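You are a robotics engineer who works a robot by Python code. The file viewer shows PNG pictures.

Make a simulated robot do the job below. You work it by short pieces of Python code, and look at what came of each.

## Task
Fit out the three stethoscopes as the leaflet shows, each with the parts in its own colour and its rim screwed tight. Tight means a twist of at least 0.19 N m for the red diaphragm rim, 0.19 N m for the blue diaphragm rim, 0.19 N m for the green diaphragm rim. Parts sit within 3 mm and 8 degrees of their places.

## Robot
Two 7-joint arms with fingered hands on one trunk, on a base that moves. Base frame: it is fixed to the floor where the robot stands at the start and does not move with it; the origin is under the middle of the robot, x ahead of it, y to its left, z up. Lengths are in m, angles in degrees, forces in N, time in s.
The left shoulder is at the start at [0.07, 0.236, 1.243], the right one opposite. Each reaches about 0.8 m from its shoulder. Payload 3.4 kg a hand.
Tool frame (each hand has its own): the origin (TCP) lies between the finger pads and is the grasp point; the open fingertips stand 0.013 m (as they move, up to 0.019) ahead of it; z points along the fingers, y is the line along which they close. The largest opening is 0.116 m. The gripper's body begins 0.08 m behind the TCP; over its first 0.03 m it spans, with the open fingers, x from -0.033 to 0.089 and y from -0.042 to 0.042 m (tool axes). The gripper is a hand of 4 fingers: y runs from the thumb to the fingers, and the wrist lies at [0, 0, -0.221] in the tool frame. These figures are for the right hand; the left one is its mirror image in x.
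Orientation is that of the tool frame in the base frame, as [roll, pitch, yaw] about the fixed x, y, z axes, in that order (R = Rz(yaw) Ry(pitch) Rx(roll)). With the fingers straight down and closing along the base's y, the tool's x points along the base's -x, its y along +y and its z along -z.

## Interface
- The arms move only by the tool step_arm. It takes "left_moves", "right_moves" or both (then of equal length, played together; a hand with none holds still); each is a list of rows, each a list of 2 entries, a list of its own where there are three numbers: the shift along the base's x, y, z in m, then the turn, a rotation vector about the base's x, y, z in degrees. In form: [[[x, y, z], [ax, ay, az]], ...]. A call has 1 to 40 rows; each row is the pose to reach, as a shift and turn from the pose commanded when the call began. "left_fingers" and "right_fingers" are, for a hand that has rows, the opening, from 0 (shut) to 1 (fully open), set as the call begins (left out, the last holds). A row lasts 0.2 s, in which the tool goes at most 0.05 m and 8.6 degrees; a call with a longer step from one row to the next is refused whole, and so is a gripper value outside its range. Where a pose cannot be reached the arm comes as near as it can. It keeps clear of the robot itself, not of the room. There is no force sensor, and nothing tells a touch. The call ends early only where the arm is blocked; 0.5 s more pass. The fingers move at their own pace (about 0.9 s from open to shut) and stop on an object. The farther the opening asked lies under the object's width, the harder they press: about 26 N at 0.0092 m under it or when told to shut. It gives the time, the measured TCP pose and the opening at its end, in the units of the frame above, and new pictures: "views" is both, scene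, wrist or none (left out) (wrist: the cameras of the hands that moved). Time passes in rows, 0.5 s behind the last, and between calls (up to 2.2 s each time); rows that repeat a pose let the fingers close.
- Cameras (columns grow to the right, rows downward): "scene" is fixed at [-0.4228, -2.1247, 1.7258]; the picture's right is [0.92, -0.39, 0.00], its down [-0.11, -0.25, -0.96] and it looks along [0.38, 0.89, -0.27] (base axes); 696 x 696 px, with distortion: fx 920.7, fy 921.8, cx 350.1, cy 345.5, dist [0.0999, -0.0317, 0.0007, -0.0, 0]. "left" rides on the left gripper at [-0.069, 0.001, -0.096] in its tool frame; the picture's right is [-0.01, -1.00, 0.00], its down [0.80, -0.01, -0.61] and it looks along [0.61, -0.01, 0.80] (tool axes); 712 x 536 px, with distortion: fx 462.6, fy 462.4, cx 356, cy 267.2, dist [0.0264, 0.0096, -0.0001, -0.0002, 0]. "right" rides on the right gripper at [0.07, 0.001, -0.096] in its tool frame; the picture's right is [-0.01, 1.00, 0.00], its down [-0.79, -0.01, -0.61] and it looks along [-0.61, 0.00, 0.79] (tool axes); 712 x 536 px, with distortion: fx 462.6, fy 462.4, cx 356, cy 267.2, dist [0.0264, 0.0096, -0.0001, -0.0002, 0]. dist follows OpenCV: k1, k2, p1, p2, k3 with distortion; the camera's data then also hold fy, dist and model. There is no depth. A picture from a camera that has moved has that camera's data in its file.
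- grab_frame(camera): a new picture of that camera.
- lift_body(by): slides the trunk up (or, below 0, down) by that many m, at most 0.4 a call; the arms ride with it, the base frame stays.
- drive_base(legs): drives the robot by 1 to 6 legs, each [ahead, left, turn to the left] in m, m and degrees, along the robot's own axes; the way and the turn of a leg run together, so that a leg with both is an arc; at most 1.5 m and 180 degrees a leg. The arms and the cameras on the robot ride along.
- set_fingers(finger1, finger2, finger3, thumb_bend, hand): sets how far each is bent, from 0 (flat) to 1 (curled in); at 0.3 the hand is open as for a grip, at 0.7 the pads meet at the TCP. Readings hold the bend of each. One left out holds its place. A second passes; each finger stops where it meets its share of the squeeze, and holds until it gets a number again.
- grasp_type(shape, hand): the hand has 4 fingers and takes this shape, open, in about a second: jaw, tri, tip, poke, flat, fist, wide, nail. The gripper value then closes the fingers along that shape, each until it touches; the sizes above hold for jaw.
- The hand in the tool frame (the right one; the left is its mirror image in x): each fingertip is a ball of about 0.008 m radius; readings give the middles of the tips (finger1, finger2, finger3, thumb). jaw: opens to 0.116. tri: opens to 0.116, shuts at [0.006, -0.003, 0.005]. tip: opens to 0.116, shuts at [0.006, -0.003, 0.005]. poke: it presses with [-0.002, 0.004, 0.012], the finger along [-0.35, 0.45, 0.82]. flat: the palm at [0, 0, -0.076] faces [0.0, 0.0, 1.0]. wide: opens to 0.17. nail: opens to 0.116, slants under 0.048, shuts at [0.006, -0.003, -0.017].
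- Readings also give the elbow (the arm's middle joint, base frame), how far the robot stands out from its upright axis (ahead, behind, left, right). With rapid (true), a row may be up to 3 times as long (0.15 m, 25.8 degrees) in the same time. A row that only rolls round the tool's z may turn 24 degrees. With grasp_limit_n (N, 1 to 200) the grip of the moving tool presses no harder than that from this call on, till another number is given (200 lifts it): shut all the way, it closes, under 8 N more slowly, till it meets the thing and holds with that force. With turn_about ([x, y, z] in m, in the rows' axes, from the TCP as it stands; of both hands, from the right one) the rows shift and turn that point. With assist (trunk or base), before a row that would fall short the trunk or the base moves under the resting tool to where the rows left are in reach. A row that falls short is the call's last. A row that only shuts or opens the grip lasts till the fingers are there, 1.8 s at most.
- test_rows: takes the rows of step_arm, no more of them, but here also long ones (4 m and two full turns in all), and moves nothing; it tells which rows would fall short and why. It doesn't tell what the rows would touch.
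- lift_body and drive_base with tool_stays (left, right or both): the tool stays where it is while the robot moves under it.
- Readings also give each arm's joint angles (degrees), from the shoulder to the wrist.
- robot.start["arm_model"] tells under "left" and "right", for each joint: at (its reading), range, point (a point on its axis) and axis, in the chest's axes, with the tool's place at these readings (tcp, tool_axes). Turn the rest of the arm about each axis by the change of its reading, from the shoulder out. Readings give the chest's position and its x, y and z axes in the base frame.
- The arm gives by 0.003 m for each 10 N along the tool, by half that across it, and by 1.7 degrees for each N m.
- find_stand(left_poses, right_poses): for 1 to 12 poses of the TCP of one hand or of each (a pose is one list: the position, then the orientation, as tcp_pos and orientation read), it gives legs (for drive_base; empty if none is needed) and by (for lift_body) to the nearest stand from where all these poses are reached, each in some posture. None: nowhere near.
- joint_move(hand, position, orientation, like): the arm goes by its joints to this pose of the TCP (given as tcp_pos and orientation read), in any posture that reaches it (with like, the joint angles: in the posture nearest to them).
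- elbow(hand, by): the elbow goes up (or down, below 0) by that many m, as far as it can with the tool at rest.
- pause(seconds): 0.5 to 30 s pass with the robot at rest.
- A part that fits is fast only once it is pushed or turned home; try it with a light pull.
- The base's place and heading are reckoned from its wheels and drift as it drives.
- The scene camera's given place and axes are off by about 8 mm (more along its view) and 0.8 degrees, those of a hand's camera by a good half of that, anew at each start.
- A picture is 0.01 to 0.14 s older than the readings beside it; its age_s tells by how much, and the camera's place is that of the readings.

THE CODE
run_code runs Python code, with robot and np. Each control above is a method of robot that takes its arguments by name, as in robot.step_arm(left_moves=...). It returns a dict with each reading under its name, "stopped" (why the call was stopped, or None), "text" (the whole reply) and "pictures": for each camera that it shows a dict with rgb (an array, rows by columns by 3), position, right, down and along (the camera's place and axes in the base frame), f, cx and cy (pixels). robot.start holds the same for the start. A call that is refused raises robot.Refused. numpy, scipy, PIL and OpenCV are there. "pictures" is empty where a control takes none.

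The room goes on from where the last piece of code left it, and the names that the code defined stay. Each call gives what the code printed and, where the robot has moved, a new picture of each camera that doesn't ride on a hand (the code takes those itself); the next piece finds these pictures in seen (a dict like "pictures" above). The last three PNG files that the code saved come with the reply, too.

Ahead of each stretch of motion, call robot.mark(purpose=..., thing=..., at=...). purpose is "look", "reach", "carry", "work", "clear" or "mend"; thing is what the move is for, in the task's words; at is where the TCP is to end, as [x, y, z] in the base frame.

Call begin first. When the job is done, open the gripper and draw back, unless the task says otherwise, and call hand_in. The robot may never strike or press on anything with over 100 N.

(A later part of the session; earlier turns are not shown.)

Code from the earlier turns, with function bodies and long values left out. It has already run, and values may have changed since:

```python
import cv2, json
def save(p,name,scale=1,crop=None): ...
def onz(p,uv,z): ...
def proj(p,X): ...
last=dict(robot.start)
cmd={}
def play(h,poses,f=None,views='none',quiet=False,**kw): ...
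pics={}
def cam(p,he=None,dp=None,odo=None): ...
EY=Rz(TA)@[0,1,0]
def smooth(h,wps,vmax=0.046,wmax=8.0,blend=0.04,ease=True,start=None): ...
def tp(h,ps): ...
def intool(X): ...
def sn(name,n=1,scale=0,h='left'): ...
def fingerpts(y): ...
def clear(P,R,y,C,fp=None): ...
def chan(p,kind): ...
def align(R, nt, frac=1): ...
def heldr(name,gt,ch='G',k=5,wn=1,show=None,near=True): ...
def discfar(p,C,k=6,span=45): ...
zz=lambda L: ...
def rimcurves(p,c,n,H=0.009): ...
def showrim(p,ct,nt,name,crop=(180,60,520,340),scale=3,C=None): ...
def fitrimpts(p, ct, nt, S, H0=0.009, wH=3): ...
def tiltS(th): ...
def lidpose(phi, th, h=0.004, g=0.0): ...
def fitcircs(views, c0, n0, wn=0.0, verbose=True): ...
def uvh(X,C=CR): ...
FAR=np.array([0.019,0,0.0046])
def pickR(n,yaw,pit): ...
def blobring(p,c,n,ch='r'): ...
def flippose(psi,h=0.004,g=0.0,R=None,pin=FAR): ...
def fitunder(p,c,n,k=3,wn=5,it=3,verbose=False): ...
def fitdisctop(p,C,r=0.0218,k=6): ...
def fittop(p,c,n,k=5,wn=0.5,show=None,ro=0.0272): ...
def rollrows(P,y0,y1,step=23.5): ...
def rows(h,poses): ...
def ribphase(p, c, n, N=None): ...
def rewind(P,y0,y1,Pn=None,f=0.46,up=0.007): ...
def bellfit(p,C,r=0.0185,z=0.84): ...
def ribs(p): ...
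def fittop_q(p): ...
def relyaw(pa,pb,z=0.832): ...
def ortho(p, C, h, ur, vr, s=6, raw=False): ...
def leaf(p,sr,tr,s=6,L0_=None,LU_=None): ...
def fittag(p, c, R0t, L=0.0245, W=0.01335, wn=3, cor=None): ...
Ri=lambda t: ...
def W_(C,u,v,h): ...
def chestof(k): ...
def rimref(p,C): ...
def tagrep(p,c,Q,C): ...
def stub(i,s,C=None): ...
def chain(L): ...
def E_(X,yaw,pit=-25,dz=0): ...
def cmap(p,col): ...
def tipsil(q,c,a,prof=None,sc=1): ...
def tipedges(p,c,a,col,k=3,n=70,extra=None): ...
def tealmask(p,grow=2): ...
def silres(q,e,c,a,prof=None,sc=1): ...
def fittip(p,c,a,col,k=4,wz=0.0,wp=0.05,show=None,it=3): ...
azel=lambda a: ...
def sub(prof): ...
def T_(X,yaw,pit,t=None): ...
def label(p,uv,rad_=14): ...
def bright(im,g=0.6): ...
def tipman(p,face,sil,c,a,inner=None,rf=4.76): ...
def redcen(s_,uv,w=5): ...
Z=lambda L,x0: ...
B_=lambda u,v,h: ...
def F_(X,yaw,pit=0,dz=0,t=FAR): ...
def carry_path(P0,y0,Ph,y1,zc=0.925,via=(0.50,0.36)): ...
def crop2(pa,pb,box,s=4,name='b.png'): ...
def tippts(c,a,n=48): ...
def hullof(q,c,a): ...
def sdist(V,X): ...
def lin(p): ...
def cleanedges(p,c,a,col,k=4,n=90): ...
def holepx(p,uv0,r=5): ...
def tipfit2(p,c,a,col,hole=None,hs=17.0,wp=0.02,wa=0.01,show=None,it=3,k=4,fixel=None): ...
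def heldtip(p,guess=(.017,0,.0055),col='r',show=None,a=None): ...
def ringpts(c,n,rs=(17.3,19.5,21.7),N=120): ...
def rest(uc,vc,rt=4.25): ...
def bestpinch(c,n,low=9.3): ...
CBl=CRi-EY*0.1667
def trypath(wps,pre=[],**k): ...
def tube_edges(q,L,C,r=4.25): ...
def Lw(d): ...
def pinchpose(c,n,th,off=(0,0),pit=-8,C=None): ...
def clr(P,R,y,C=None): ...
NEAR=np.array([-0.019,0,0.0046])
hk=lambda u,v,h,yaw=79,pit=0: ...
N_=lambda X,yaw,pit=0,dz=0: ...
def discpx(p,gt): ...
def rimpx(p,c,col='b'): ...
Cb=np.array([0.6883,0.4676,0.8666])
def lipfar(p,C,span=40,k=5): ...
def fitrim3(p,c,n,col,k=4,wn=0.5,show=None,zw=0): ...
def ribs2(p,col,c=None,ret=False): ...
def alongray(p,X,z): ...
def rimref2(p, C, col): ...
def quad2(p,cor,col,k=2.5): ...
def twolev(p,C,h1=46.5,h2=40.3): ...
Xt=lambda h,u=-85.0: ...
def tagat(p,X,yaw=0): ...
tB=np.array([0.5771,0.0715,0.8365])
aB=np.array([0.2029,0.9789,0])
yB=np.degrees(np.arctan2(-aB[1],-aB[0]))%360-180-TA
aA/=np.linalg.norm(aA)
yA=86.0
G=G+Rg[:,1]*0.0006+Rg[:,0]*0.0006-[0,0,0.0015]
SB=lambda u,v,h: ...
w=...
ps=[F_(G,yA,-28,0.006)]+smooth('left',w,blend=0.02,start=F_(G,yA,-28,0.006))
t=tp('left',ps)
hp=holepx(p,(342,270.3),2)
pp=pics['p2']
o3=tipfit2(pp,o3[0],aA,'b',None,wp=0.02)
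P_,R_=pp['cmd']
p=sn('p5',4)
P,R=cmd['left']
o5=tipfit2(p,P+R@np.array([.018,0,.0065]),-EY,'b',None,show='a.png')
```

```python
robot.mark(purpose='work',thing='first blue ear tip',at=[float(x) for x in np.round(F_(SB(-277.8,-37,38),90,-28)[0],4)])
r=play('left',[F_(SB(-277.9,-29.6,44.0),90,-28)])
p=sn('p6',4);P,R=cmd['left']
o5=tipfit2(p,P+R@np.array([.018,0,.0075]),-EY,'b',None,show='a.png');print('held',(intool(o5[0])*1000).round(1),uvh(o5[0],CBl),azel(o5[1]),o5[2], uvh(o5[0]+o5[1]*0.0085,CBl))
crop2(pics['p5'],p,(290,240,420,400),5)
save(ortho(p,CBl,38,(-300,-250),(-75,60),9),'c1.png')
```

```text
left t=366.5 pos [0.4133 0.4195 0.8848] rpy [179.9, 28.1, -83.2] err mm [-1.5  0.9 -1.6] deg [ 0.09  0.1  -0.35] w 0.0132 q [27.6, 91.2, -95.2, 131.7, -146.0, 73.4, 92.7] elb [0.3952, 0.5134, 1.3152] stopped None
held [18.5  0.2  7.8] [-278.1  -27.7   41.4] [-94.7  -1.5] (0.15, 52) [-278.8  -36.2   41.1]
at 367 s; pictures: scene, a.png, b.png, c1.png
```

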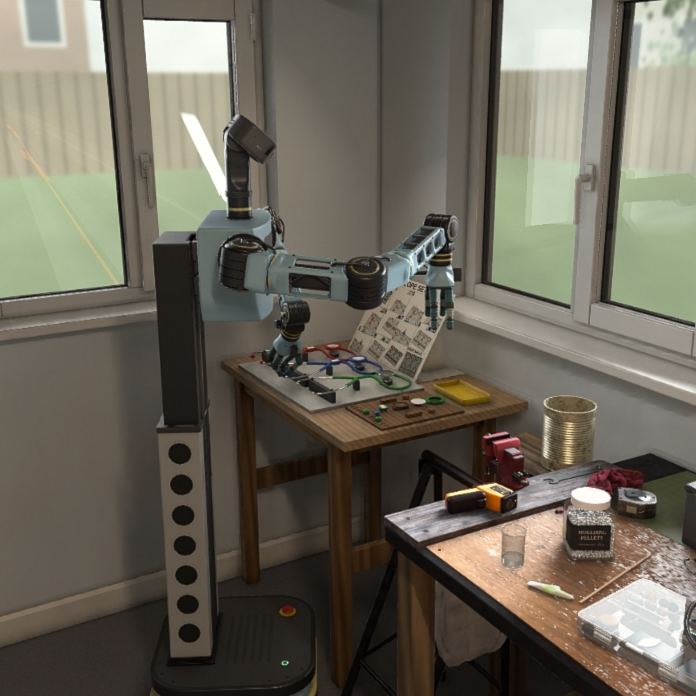

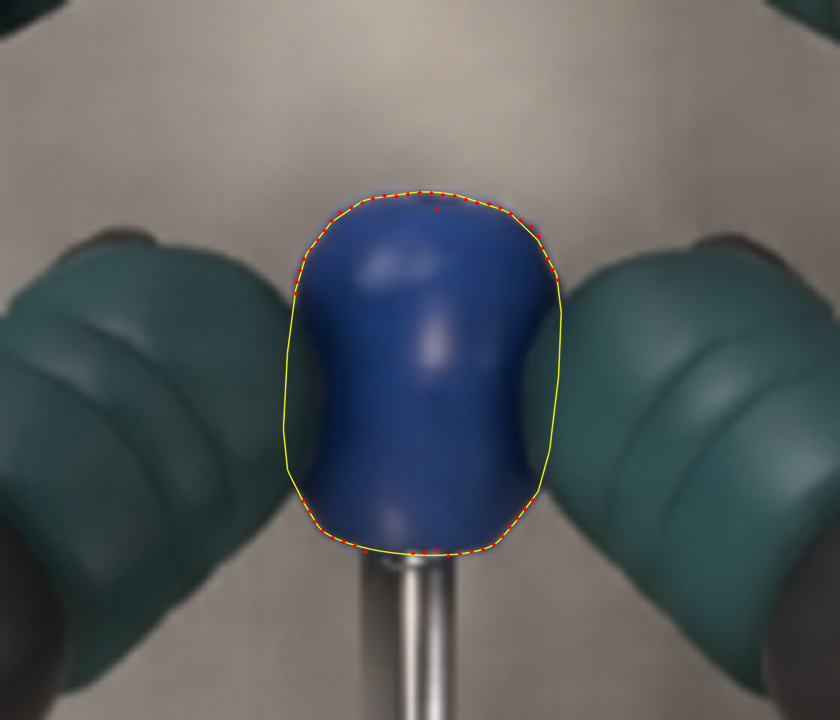

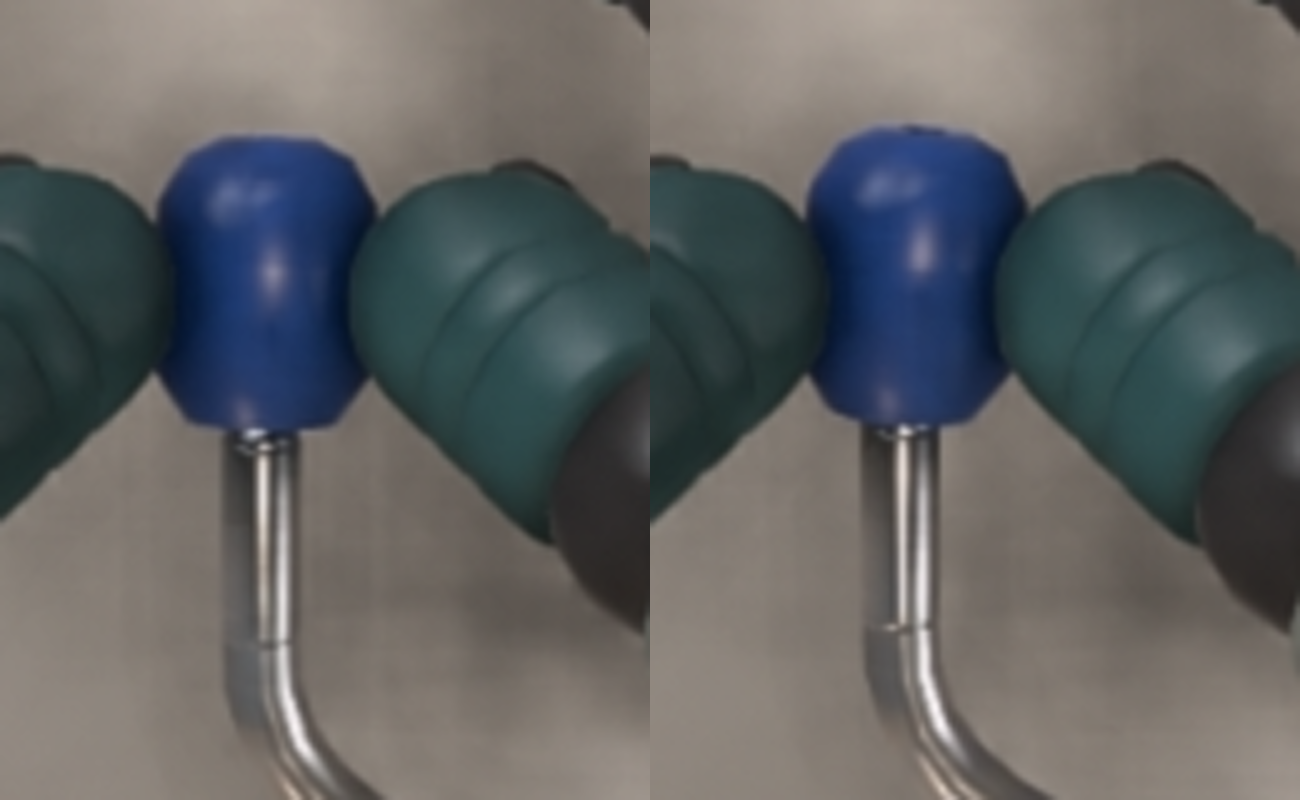

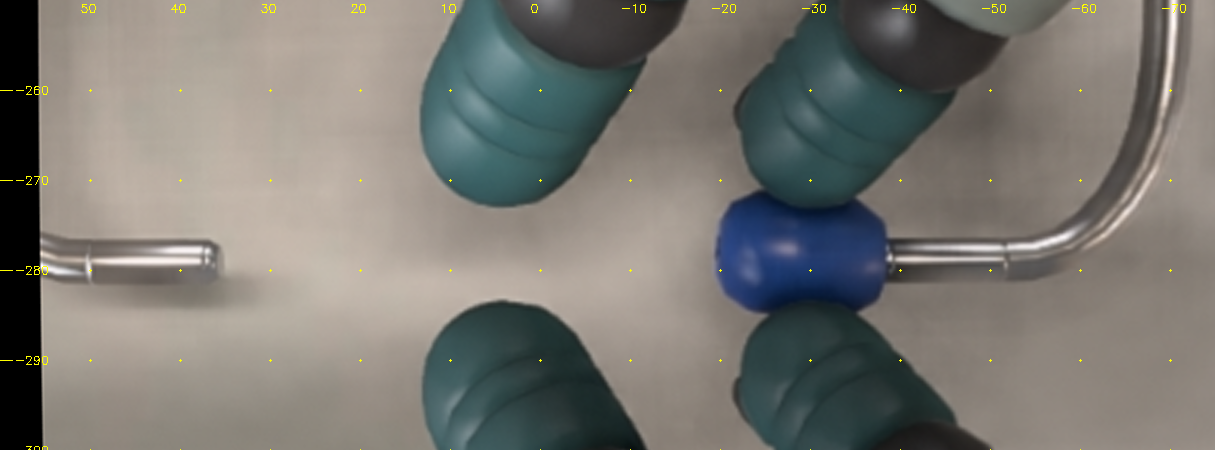

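```python
r=play('left',[cmd['left'],F_(SB(-278.3,-27.6,38.1),90,-28)],0.145)
p=sn('p7',4);P,R=cmd['left']
o5=tipfit2(p,o5[0],-EY,'b',None,show='a.png');print('held',(intool(o5[0])*1000).round(1),uvh(o5[0],CBl),azel(o5[1]),o5[2], uvh(o5[0]+o5[1]*0.0085,CBl))
save(ortho(p,CBl,38,(-300,-250),(-75,60),9),'c1.png')
```

```text
left t=367.6 pos [0.4112 0.4208 0.882 ] rpy [179.9, 28.1, -83.2] err mm [-2.9  0.2  1.5] deg [ 0.09  0.1  -0.35] w 0.0163 q [27.1, 90.6, -95.5, 130.8, -146.5, 72.8, 93.0] elb [0.3936, 0.5147, 1.3097] stopped None
held [18.1 -1.   2.9] [-277.3  -27.6   40. ] [-95.3  -0.8] (0.19, 79) [-278.1  -36.    39.9]
at 368 s; pictures: scene, a.png, c1.png
```

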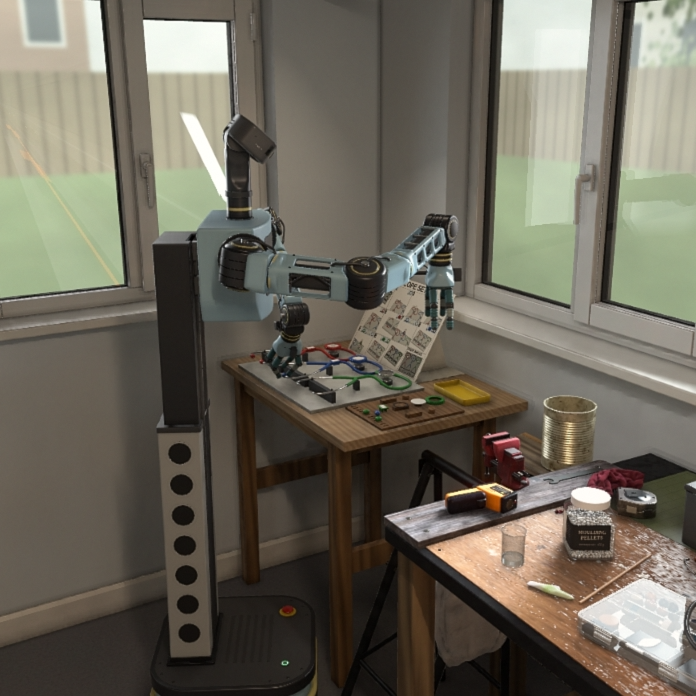

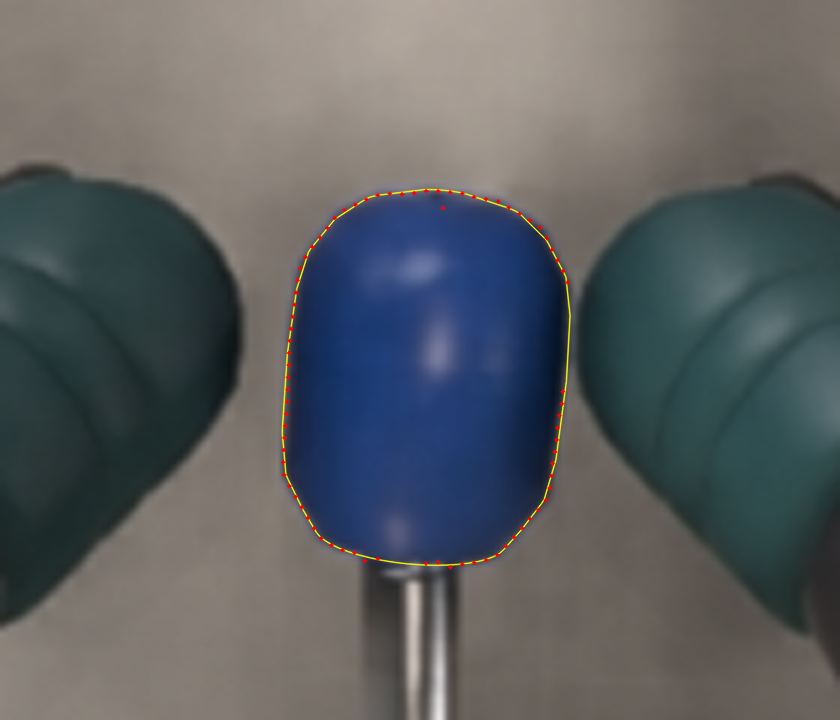

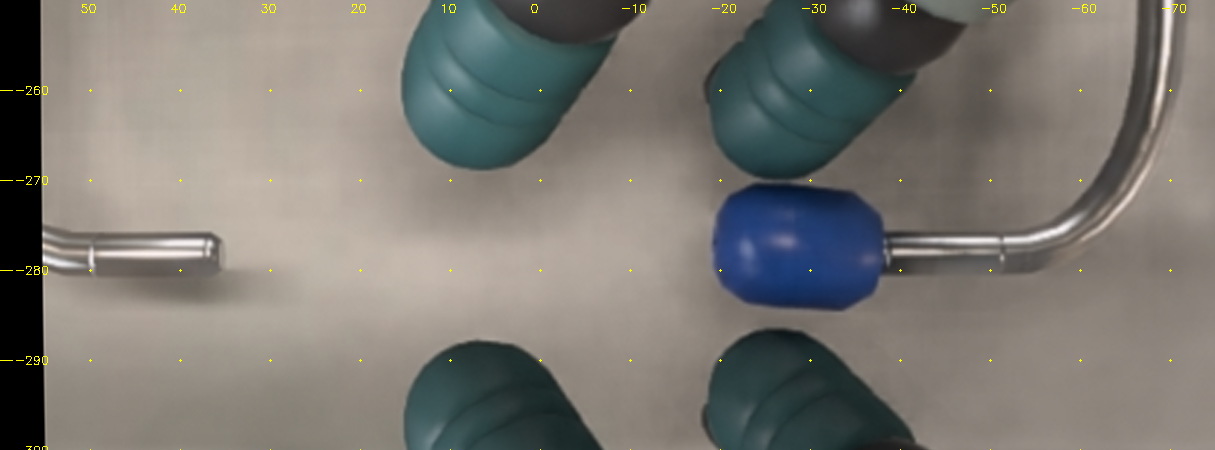

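```python
r=play('left',[F_(SB(-278.2,-27.7,37.8),90,-28)],0.0,grasp_limit_n=30);print(last['left_fingertips'])
p=sn('p8',4);P,R=cmd['left']
o5=tipfit2(p,o5[0],-EY,'b',None,show='a.png',wp=0.2);print('held',(intool(o5[0])*1000).round(1),uvh(o5[0],CBl),azel(o5[1]),o5[2], uvh(o5[0]+o5[1]*0.0085,CBl))
crop2(pics['p7'],p,(290,240,420,400),5)
```

```text
left t=369.1 pos [0.411  0.4201 0.8791] rpy [179.9, 28.1, -83.2] err mm [-3.2 -0.4 -1.1] deg [ 0.09  0.1  -0.35] w 0.0019 q [27.2, 90.4, -95.5, 130.5, -146.4, 72.8, 92.9] elb [0.3988, 0.5125, 1.3073] stopped None
[[-0.018, 0.0051, 0.0044], [0.0194, 0.0109, 0.0043], [0.0196, -0.0114, 0.0039], [-0.0193, -0.0026, 0.0034]]
held [17.5 -0.1  2. ] [-278.1  -27.6   40.8] [-93.5  -0.4] (0.13, 46) [-278.6  -36.1   40.8]
at 369 s; pictures: scene, a.png, b.png
```

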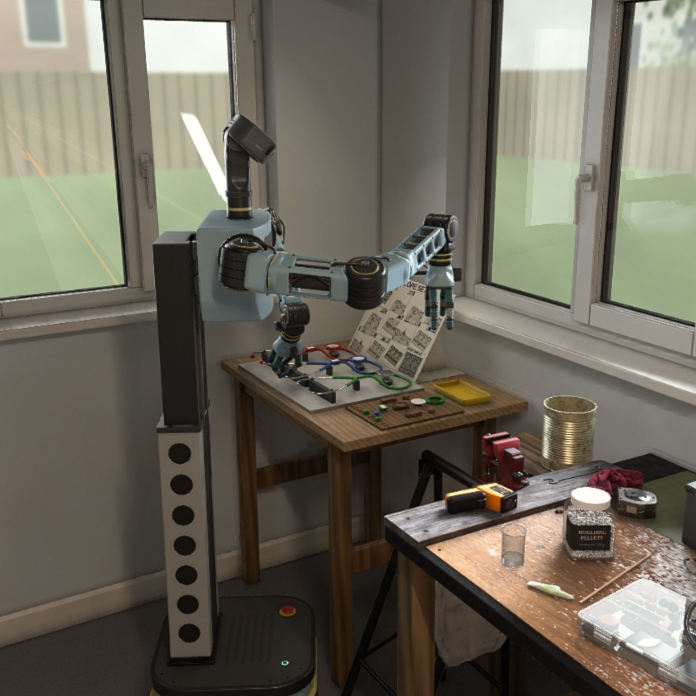

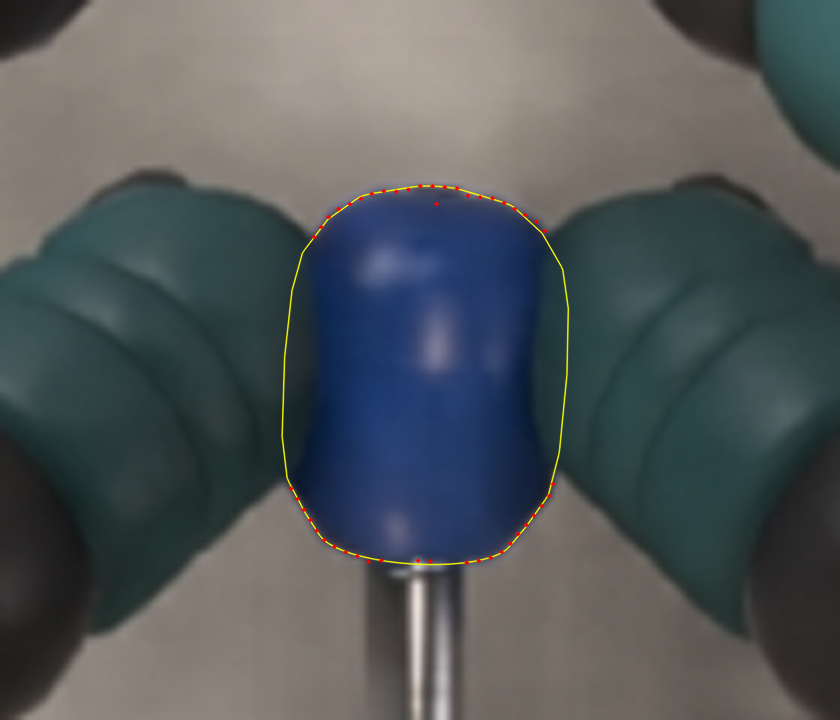

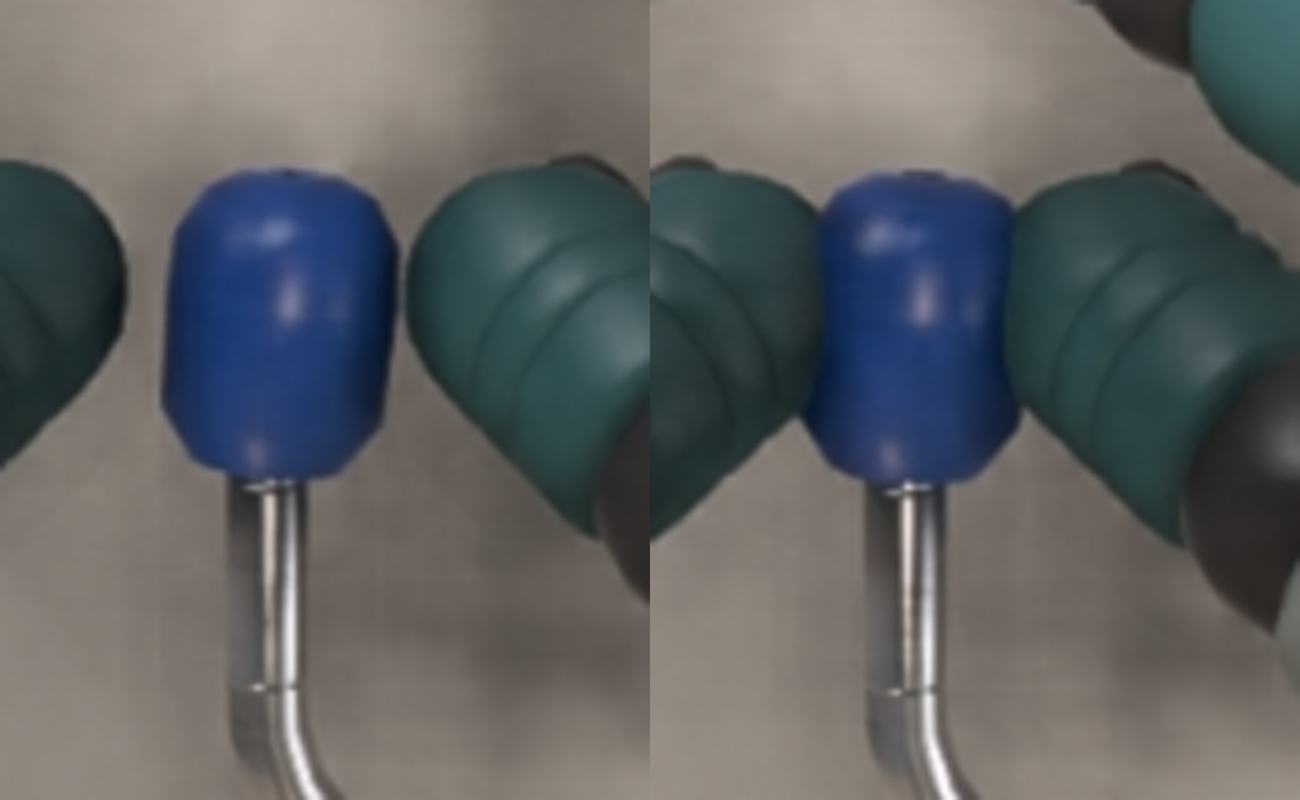

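```python
r=play('left',[F_(SB(-278.5,v,37.7),90,-28) for v in (-30,-33.5,-37.5,-41.3)],0.0)
p=sn('p9',4)
crop2(pics['p8'],p,(290,240,420,400),5)
save(ortho(p,CBl,38,(-300,-250),(-75,60),9),'c1.png')
```

```text
left t=370.6 pos [0.4128 0.4096 0.8796] rpy [180.0, 28.5, -83.0] err mm [-2.8  2.7 -0.5] deg [ 0.5   0.06 -0.2 ] w 0.0019 q [27.5, 88.2, -94.9, 130.8, -145.9, 75.7, 94.0] elb [0.4006, 0.5082, 1.2997] stopped None
at 371 s; pictures: scene, b.png, c1.png
```

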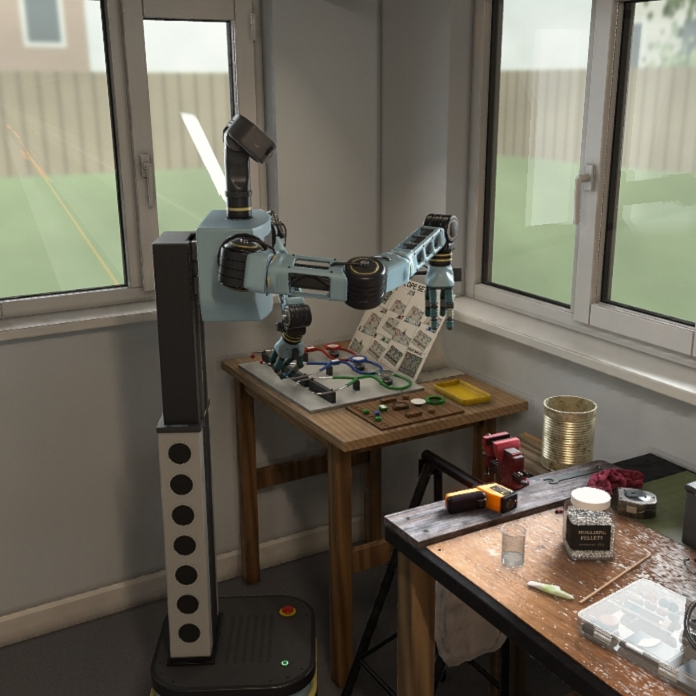

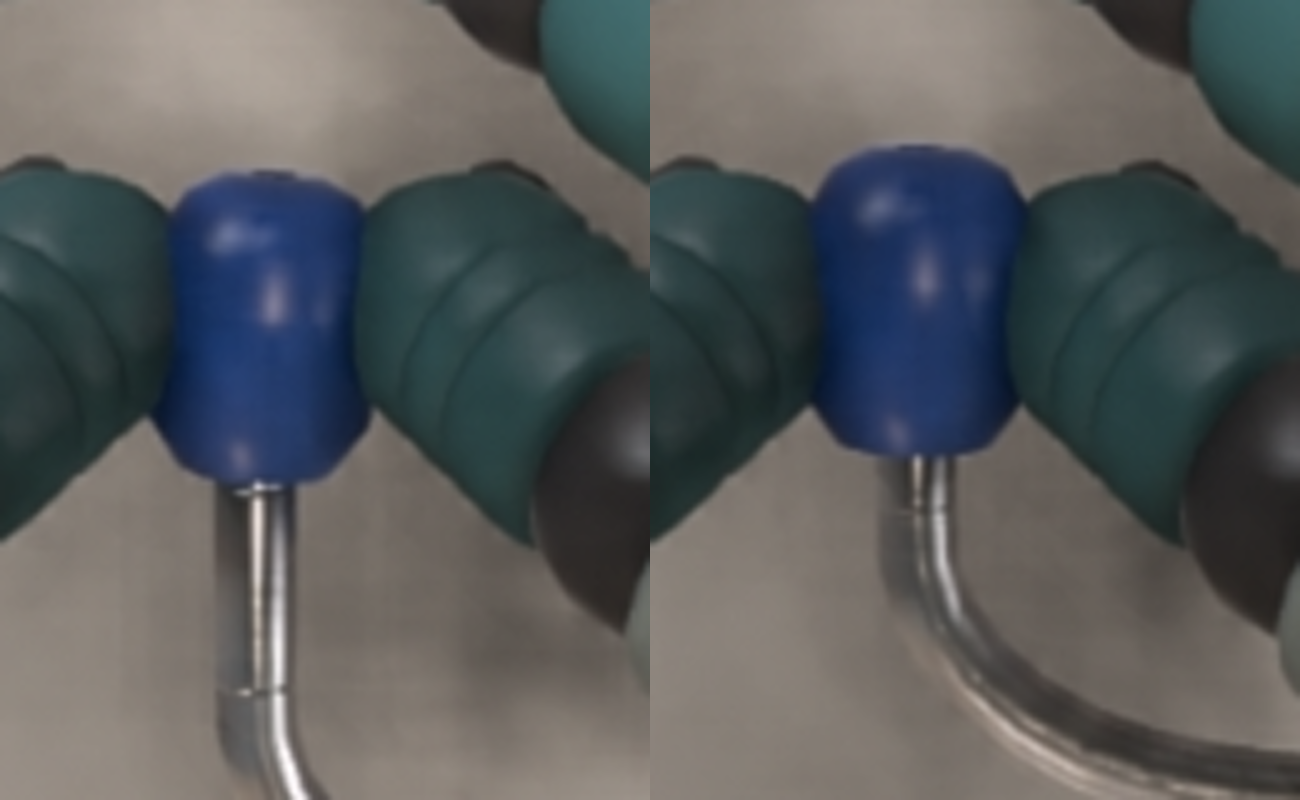

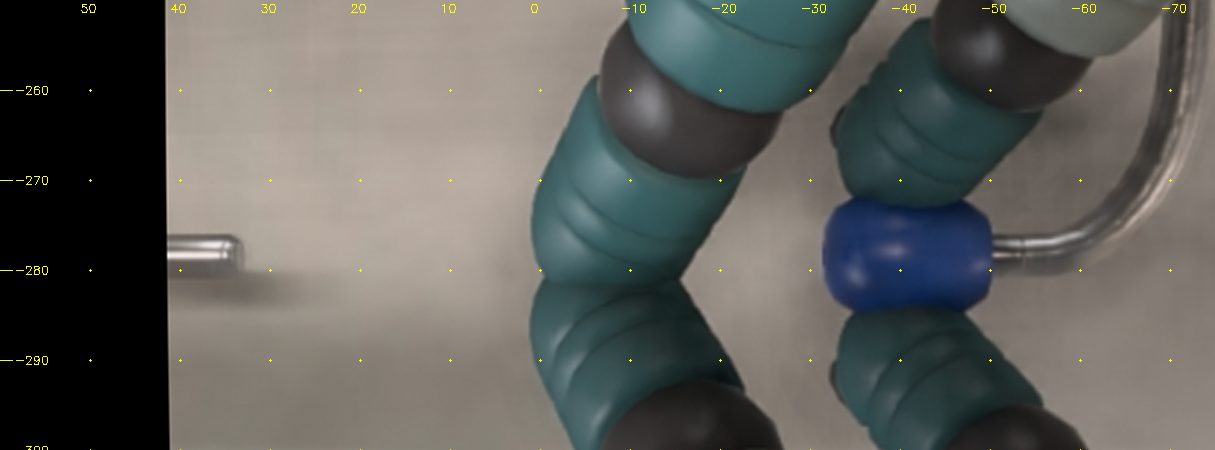

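```python
r=play('left',[F_(SB(-278.5,-35.6,37.7),90,-28)],0.0)
p=sn('p10',4)
crop2(pics['p9'],p,(290,240,420,400),5)
save(ortho(p,CBl,38,(-300,-250),(-75,60),9),'c1.png')
```

```text
left t=371.5 pos [0.413  0.4094 0.8801] rpy [179.9, 28.0, -83.2] err mm [-1.9 -3.2  0. ] deg [-0.01  0.09 -0.35] w 0.0019 q [27.3, 89.0, -94.9, 130.9, -146.1, 74.4, 93.6] elb [0.4015, 0.5088, 1.3017] stopped None
at 372 s; pictures: scene, b.png, c1.png
```

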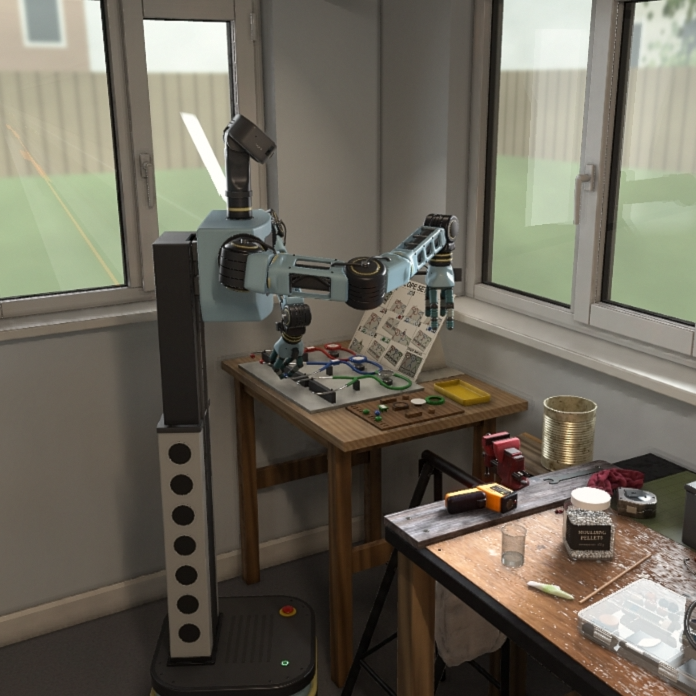

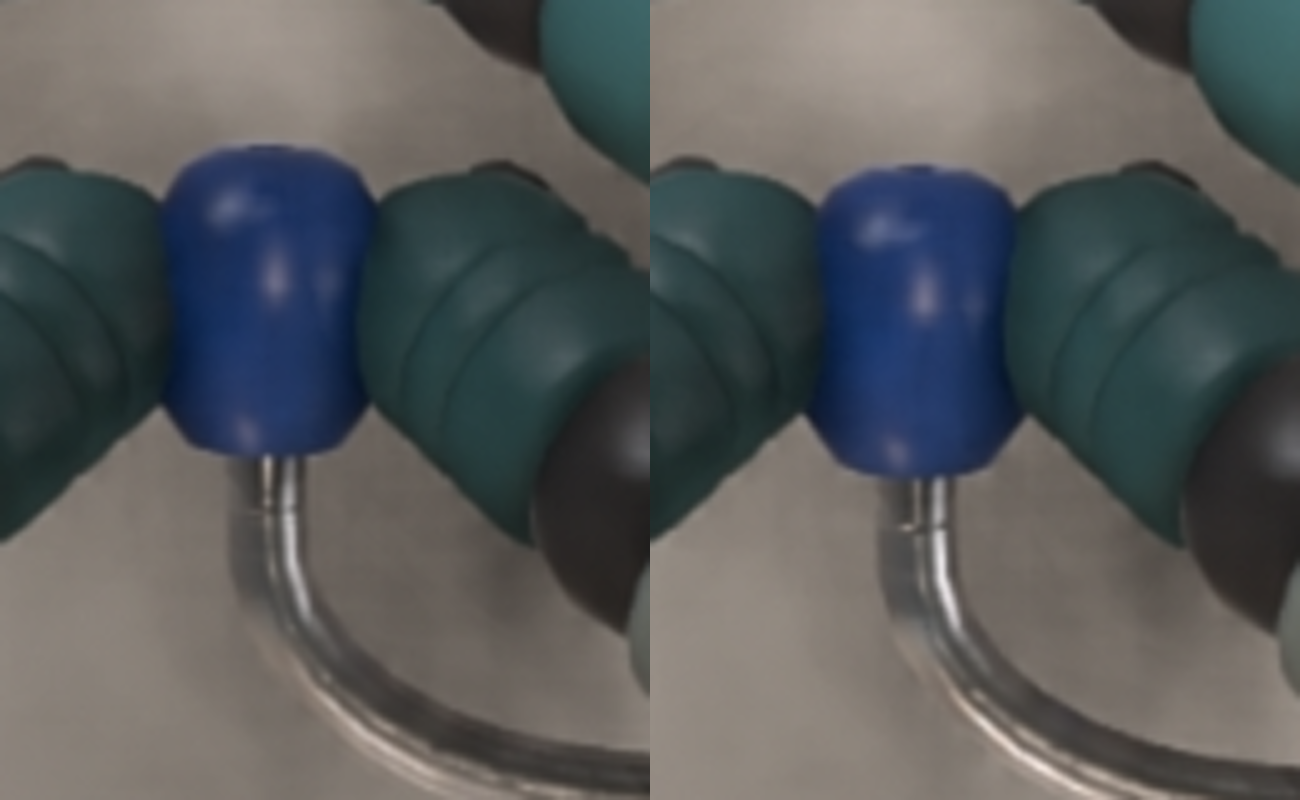

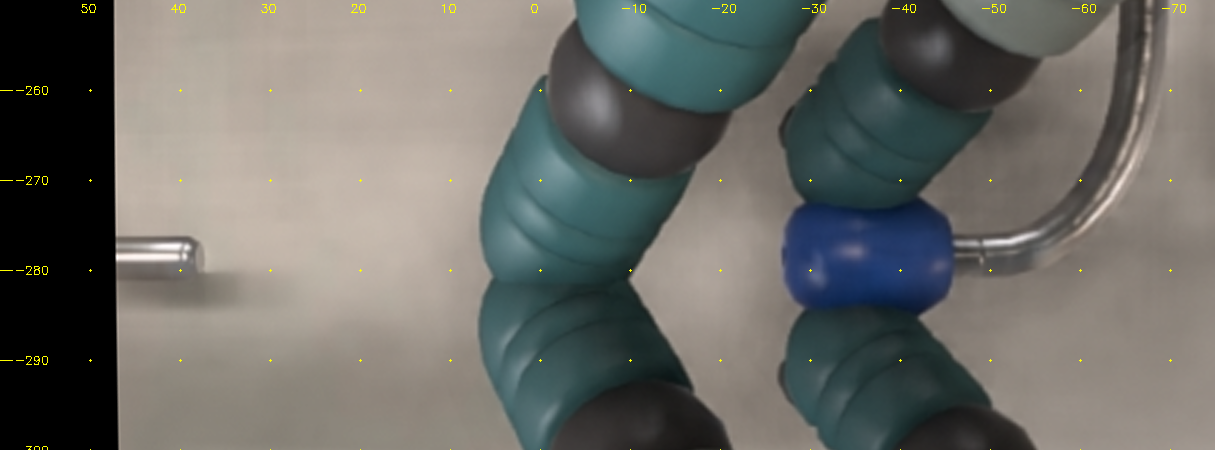

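```python
import inspect
P0,R0c=cmd['left']
w=[F_(SB(-277,-35,75),90,-25), N_((0.52,0.25,0.92),80,0), N_((0.572,0.09,0.885),yB,26), N_(tB,yB,28,0.028)]
ps=[(P0,R0c)]+smooth('left',w,blend=0.03)
print(len(ps),tp('left',ps))
for P,R in ps: print(np.round(P+R@FAR,3),np.round(P+R@NEAR,3))
```

```text
12 every row is in reach
[0.417 0.398 0.867] [0.413 0.431 0.885]
[0.418 0.398 0.892] [0.414 0.432 0.908]
[0.434 0.37  0.907] [0.43  0.405 0.92 ]
[0.455 0.331 0.91 ] [0.452 0.367 0.92 ]
[0.475 0.292 0.913] [0.474 0.329 0.92 ]
[0.496 0.253 0.916] [0.497 0.291 0.92 ]
[0.516 0.214 0.919] [0.518 0.252 0.919]
[0.53  0.173 0.915] [0.533 0.21  0.911]
[0.542 0.132 0.911] [0.547 0.168 0.902]
[0.555 0.091 0.906] [0.561 0.126 0.893]
[0.566 0.052 0.896] [0.573 0.086 0.879]
[0.57  0.039 0.882] [0.577 0.072 0.864]
at 372 s; pictures: scene
```

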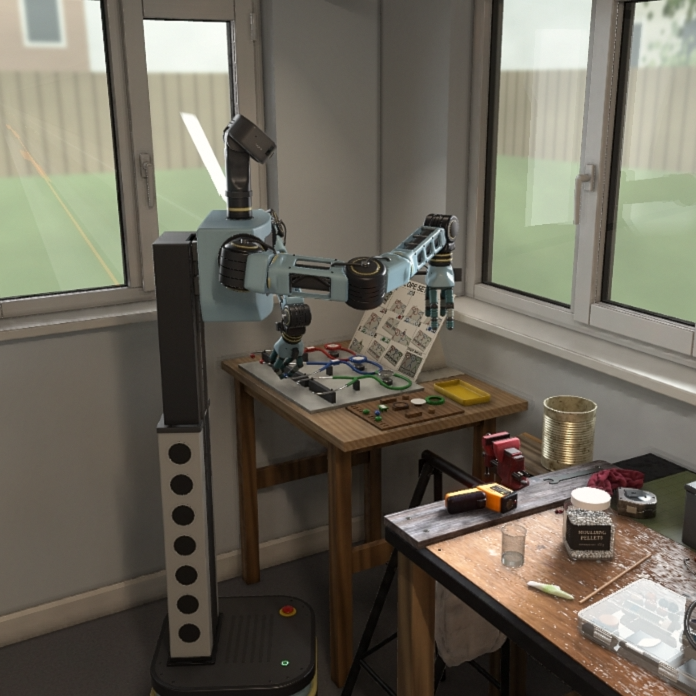

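```python
robot.mark(purpose='reach',thing='second blue ear tip',at=N_(tB,yB,28)[0].tolist())
r=play('left',ps,f=0.155,grasp_limit_n=2)
p=sn('b2h',2,1.3)
c,a,q_=fittip(p,tB,aB,'b',show='a.png');print(c,a,azel(a),q_)
```

```text
left t=375.3 pos [0.5709 0.0571 0.8786] rpy [-179.7, -27.8, -101.7] err mm [-3.2 -0.1  1.1] deg [ 0.14 -0.3   0.15] w 0.0169 q [41.7, 55.9, -78.9, 102.7, -104.8, 44.9, 49.2] elb [0.4788, 0.4132, 1.2046] stopped None
[0.5736 0.0655 0.8287] [0.3859 0.9194 0.0757] [60.   4.3] [ 0.4 49. ]
at 375 s; pictures: scene, b2h.png, a.png
```

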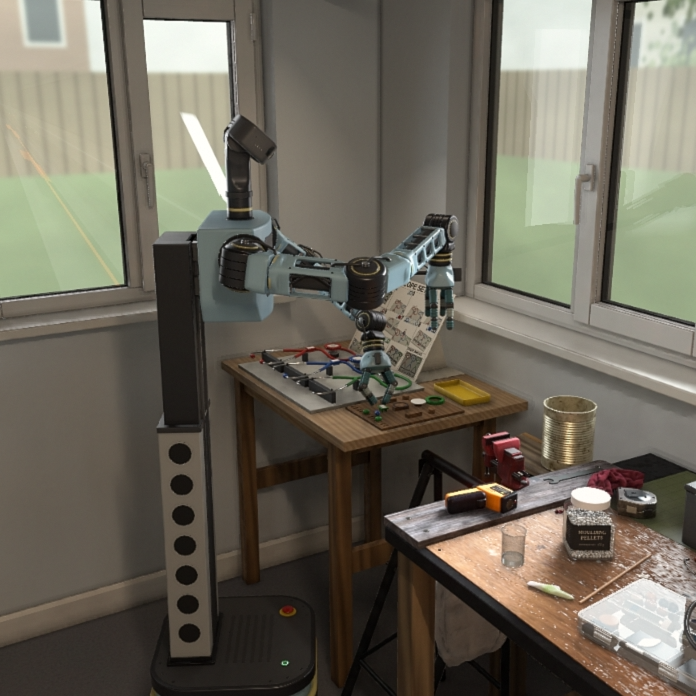

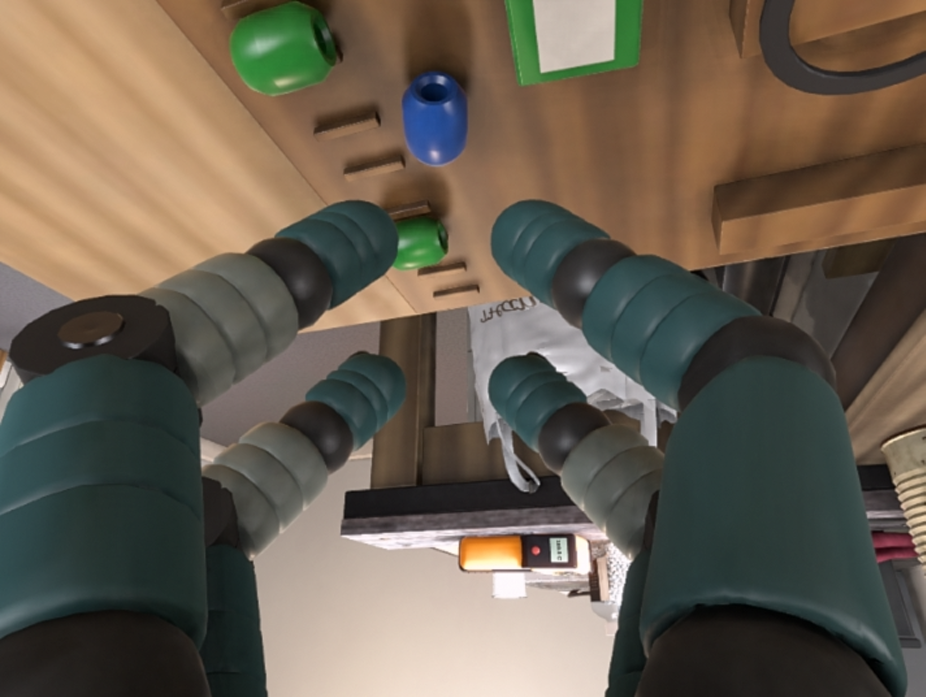

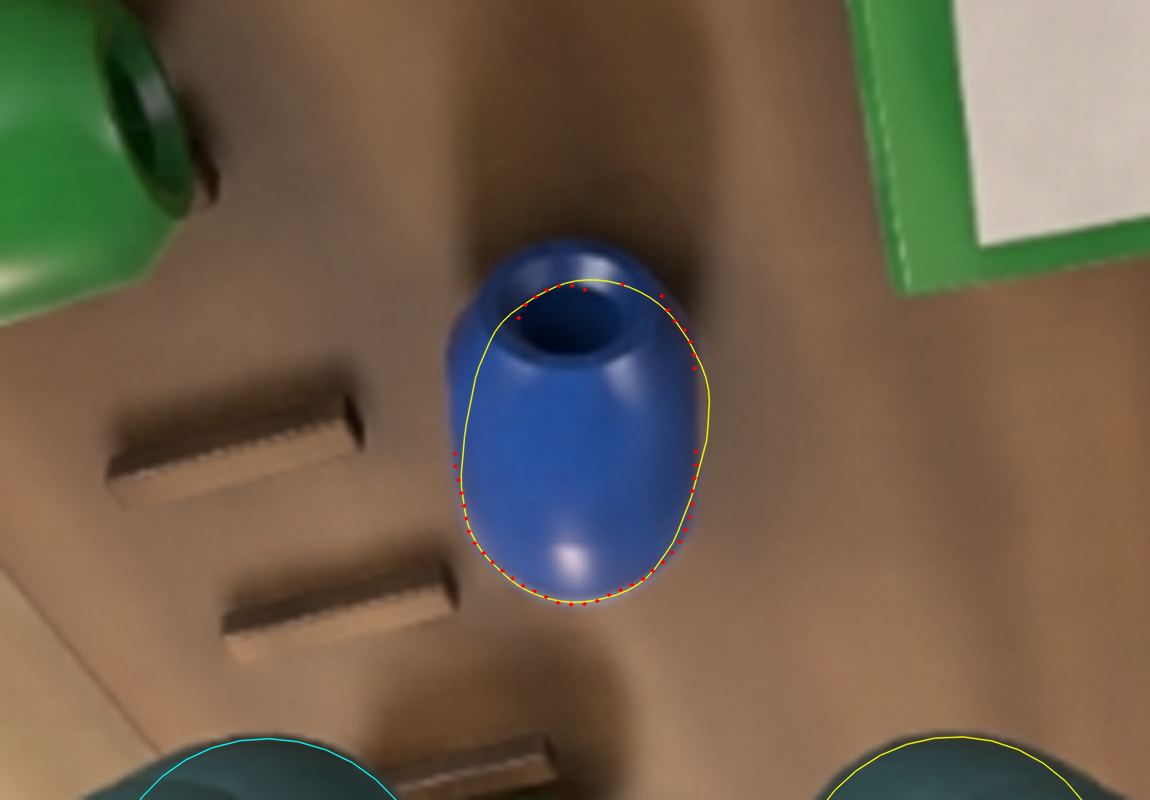

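```python
p=pics['b2h']
q=cam(p)
# seed from image centre
c0=onz(q,[435/1.3,118/1.3],0.8355) if True else None
print(c0)
c0=np.array(c0).reshape(-1)[:3]
c,a,q_=fittip(p,c0,aB,'b',k=3,wz=0.3,show='a.png');print(c,a,azel(a),q_)
c2,a2,q_=fittip(p,c0,aB,'b',k=3,wz=0.0);print(c2,a2,azel(a2),q_)
im=ortho(p,np.r_[tB[:2],0.8355],36,(-40,45),(-50,40),10);save(im,'b.png')
```

```text
[0.5755 0.0744 0.8355]
[0.5744 0.0704 0.8323] [ 0.1885  0.959  -0.2117] [ 71.7 -12.2] [ 0.26 70.  ]
[0.5744 0.0704 0.8323] [ 0.1885  0.9587 -0.2131] [ 71.7 -12.3] [ 0.27 70.  ]
at 375 s; pictures: a.png, b.png
```

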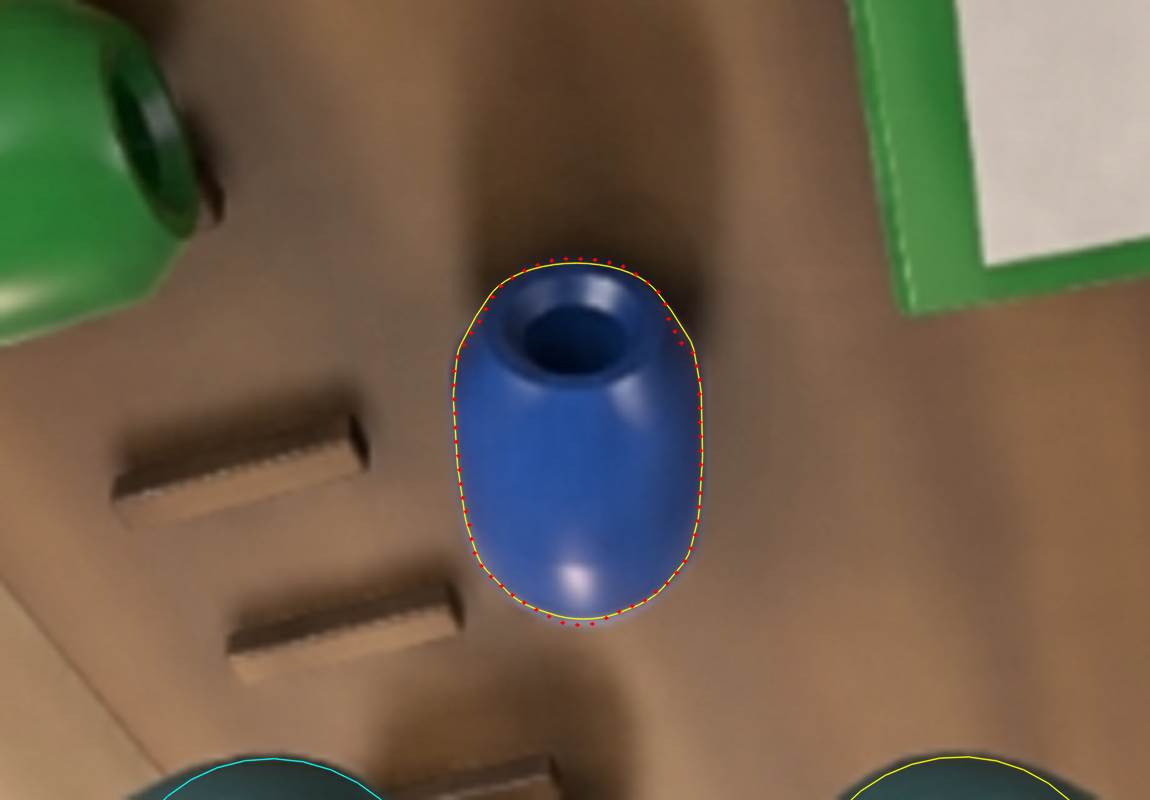

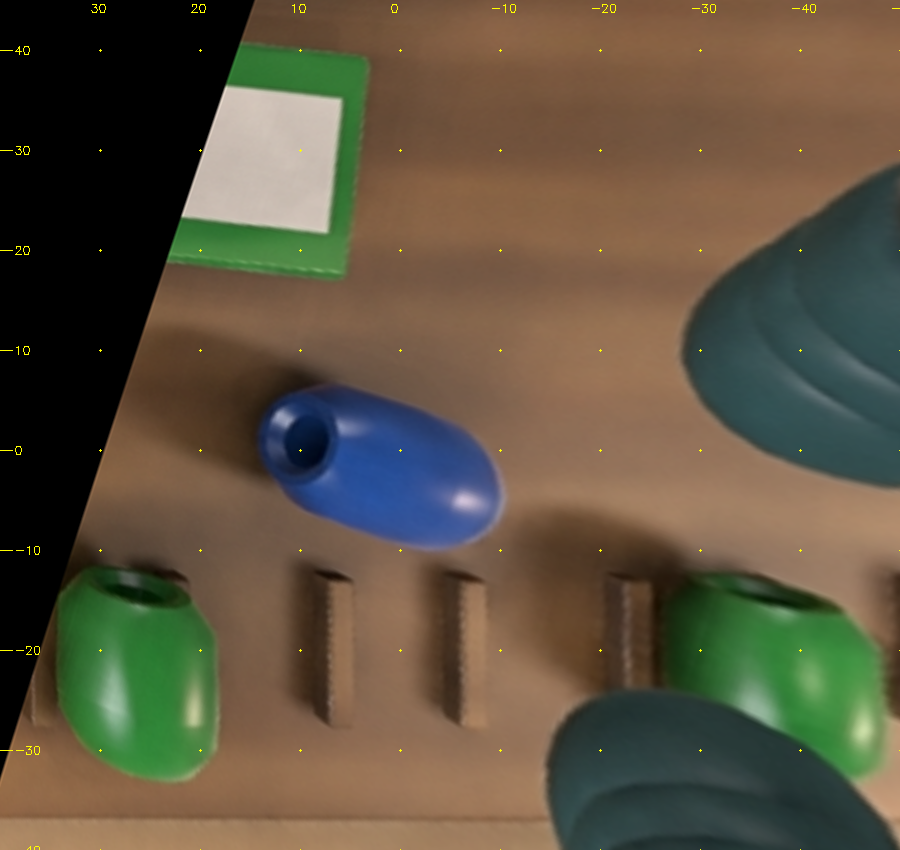

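```python
Cq=np.r_[tB[:2],0.8355]
# find stored pictures that see this spot from other directions
cands=[]
for k,pp in pics.items():
    try:
        q=cam(pp);uv=proj(q,Cq)[0];d=Cq-q['position']
        if d@q['along']>0 and 20<uv[0]<690 and 10<uv[1]<400 and np.linalg.norm(d)<0.22: cands.append((k,np.round(uv),np.round(d*1e3)))
    except Exception as e: pass
for c_ in cands: print(c_)
print(list(pics.keys()))
```

```text
('b2', array([219., 331.]), array([-155.,   41., -150.]))
('b3', array([195., 400.]), array([-157.,   42., -115.]))
('b5', array([209., 318.]), array([-141.,   43., -143.]))
('b6', array([204., 332.]), array([-141.,   43., -135.]))
('n11', array([529., 398.]), array([-144.,  -90., -118.]))
('t0', array([239., 308.]), array([ -96.,   78., -129.]))
('t1', array([220., 350.]), array([ -93.,   77., -105.]))
('t2', array([220., 350.]), array([ -93.,   77., -105.]))
('t3', array([171., 362.]), array([ -75.,   50., -130.]))
('t4', array([194., 339.]), array([ -76.,   49., -149.]))
('t5', array([194., 339.]), array([ -76.,   49., -149.]))
('t6', array([194., 339.]), array([ -76.,   49., -149.]))
('u0', array([507., 217.]), array([  -1.,  -55., -165.]))
('u1', array([539., 221.]), array([  -0.,  -55., -135.]))
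('u2', array([539., 221.]), array([  -0.,  -55., -135.]))
('u3', array([523., 219.]), array([  -0.,  -55., -148.]))
('u4', array([523., 219.]), array([  -0.,  -55., -148.]))
('o1', array([500., 121.]), array([ -36.,  -34., -159.]))
('o2', array([532., 117.]), array([ -38.,  -34., -135.]))
('o3', array([517., 121.]), array([ -38.,  -34., -147.]))
('o4', array([533.,  85.]), array([ -36.,  -43., -143.]))
('o5', array([538.,  82.]), array([ -35.,  -43., -138.]))
('o6', array([538.,  82.]), array([ -35.,  -43., -138.]))
('o7', array([518.,  91.]), array([ -35.,  -43., -154.]))
('p1', array([234., 250.]), array([ -38.,  -20., -153.]))
('p2', array([225., 251.]), array([ -37.,  -19., -138.]))
('p3', array([226., 250.]), array([ -36.,  -18., -136.]))
('b2h', array([343.,  98.]), array([-22., -93., -96.]))
['a1', 'a2', 'a3', 'a4', 'b0', 'b1', 'b2', 'b3', 'b4', 'b5', 'b6', 'b7', 'b8', 'b9', 'b10', 'r1', 'm1', 'n1', 'n2', 'n3', 'n4', 'n5', 'n6', 'n7', 'n8', 'n9', 'n10', 'n11', 'n12', 'n13', 'n14', 'n15', 'n16', 'n17', 'n18', 'n19', 'r2', 'r3', 'r4', 'r5', 'r6', 'd1', 'd2', 'd3', 'd4', 'd5', 'd6', 'd7', 'e1', 'e2', 'e3', 'e4', 'e5', 'e6', 'f1', 'f2', 'f3', 'f4', 'f5', 'f6', 'f7', 'f8', 'g0', 'g1', 'g2', 'g3', 'g4', 'g5', 'g6', 'g7', 'g8', 'g9', 'h0', 'h1', 'h2', 'h3', 'h4', 'h5', 'h6', 'h7', 'h8', 'h9', 'i0', 'i1', 't0', 't1', 't2', 't3', 't4', 't5', 't6', 't7', 't8', 't9', 't10', 't11', 't12', 't13', 't14', 't15', 'u0', 'u1', 'u2', 'u3', 'u4', 'u5', 'u6', 'u7', 'u8', 'u9', 'u10', 'u11', 'u12', 'u13', 'u14', 'u15', 'u16', 'u17', 'a', 'k1', 'k2', 'k3', 'k4', 'k5', 'k6', 'k7', 'k8', 'k9', 'k10', 'l1', 'l2', 'l3', 'l4', 'l5', 'l6', 'l7', 'm2', 'm3', 'm4', 'm5', 'm6', 'm7', 'm8', 'm9', 'm10', 'm11', 'm12', 'm13', 'm14', 'm15', 'o1', 'o2', 'o3', 'o4', 'o5', 'o6', 'o7', 'o8', 'o9', 'o10',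 'o11', 'o12', 'o13', 'o14', 'p1', 'p2', 'p3', 'p4', 'p5', 'p6', 'p7', 'p8', 'p9', 'p10', 'b2h']
at 375 s; pictures: none, as the robot has not moved
```

```python
ims=[]
for k in ['b3','t1','u1','o2','p2','b2h']:
    im=ortho(pics[k],np.r_[tB[:2],0.8310],36,(-35,25),(-35,35),6);cv2.putText(im,k,(200,340),0,.8,(0,0,255),2);ims.append(im)
save(np.vstack([np.hstack(ims[:3]),np.hstack(ims[3:])]),'a.png')
```

```text
at 375 s; pictures: a.png
```

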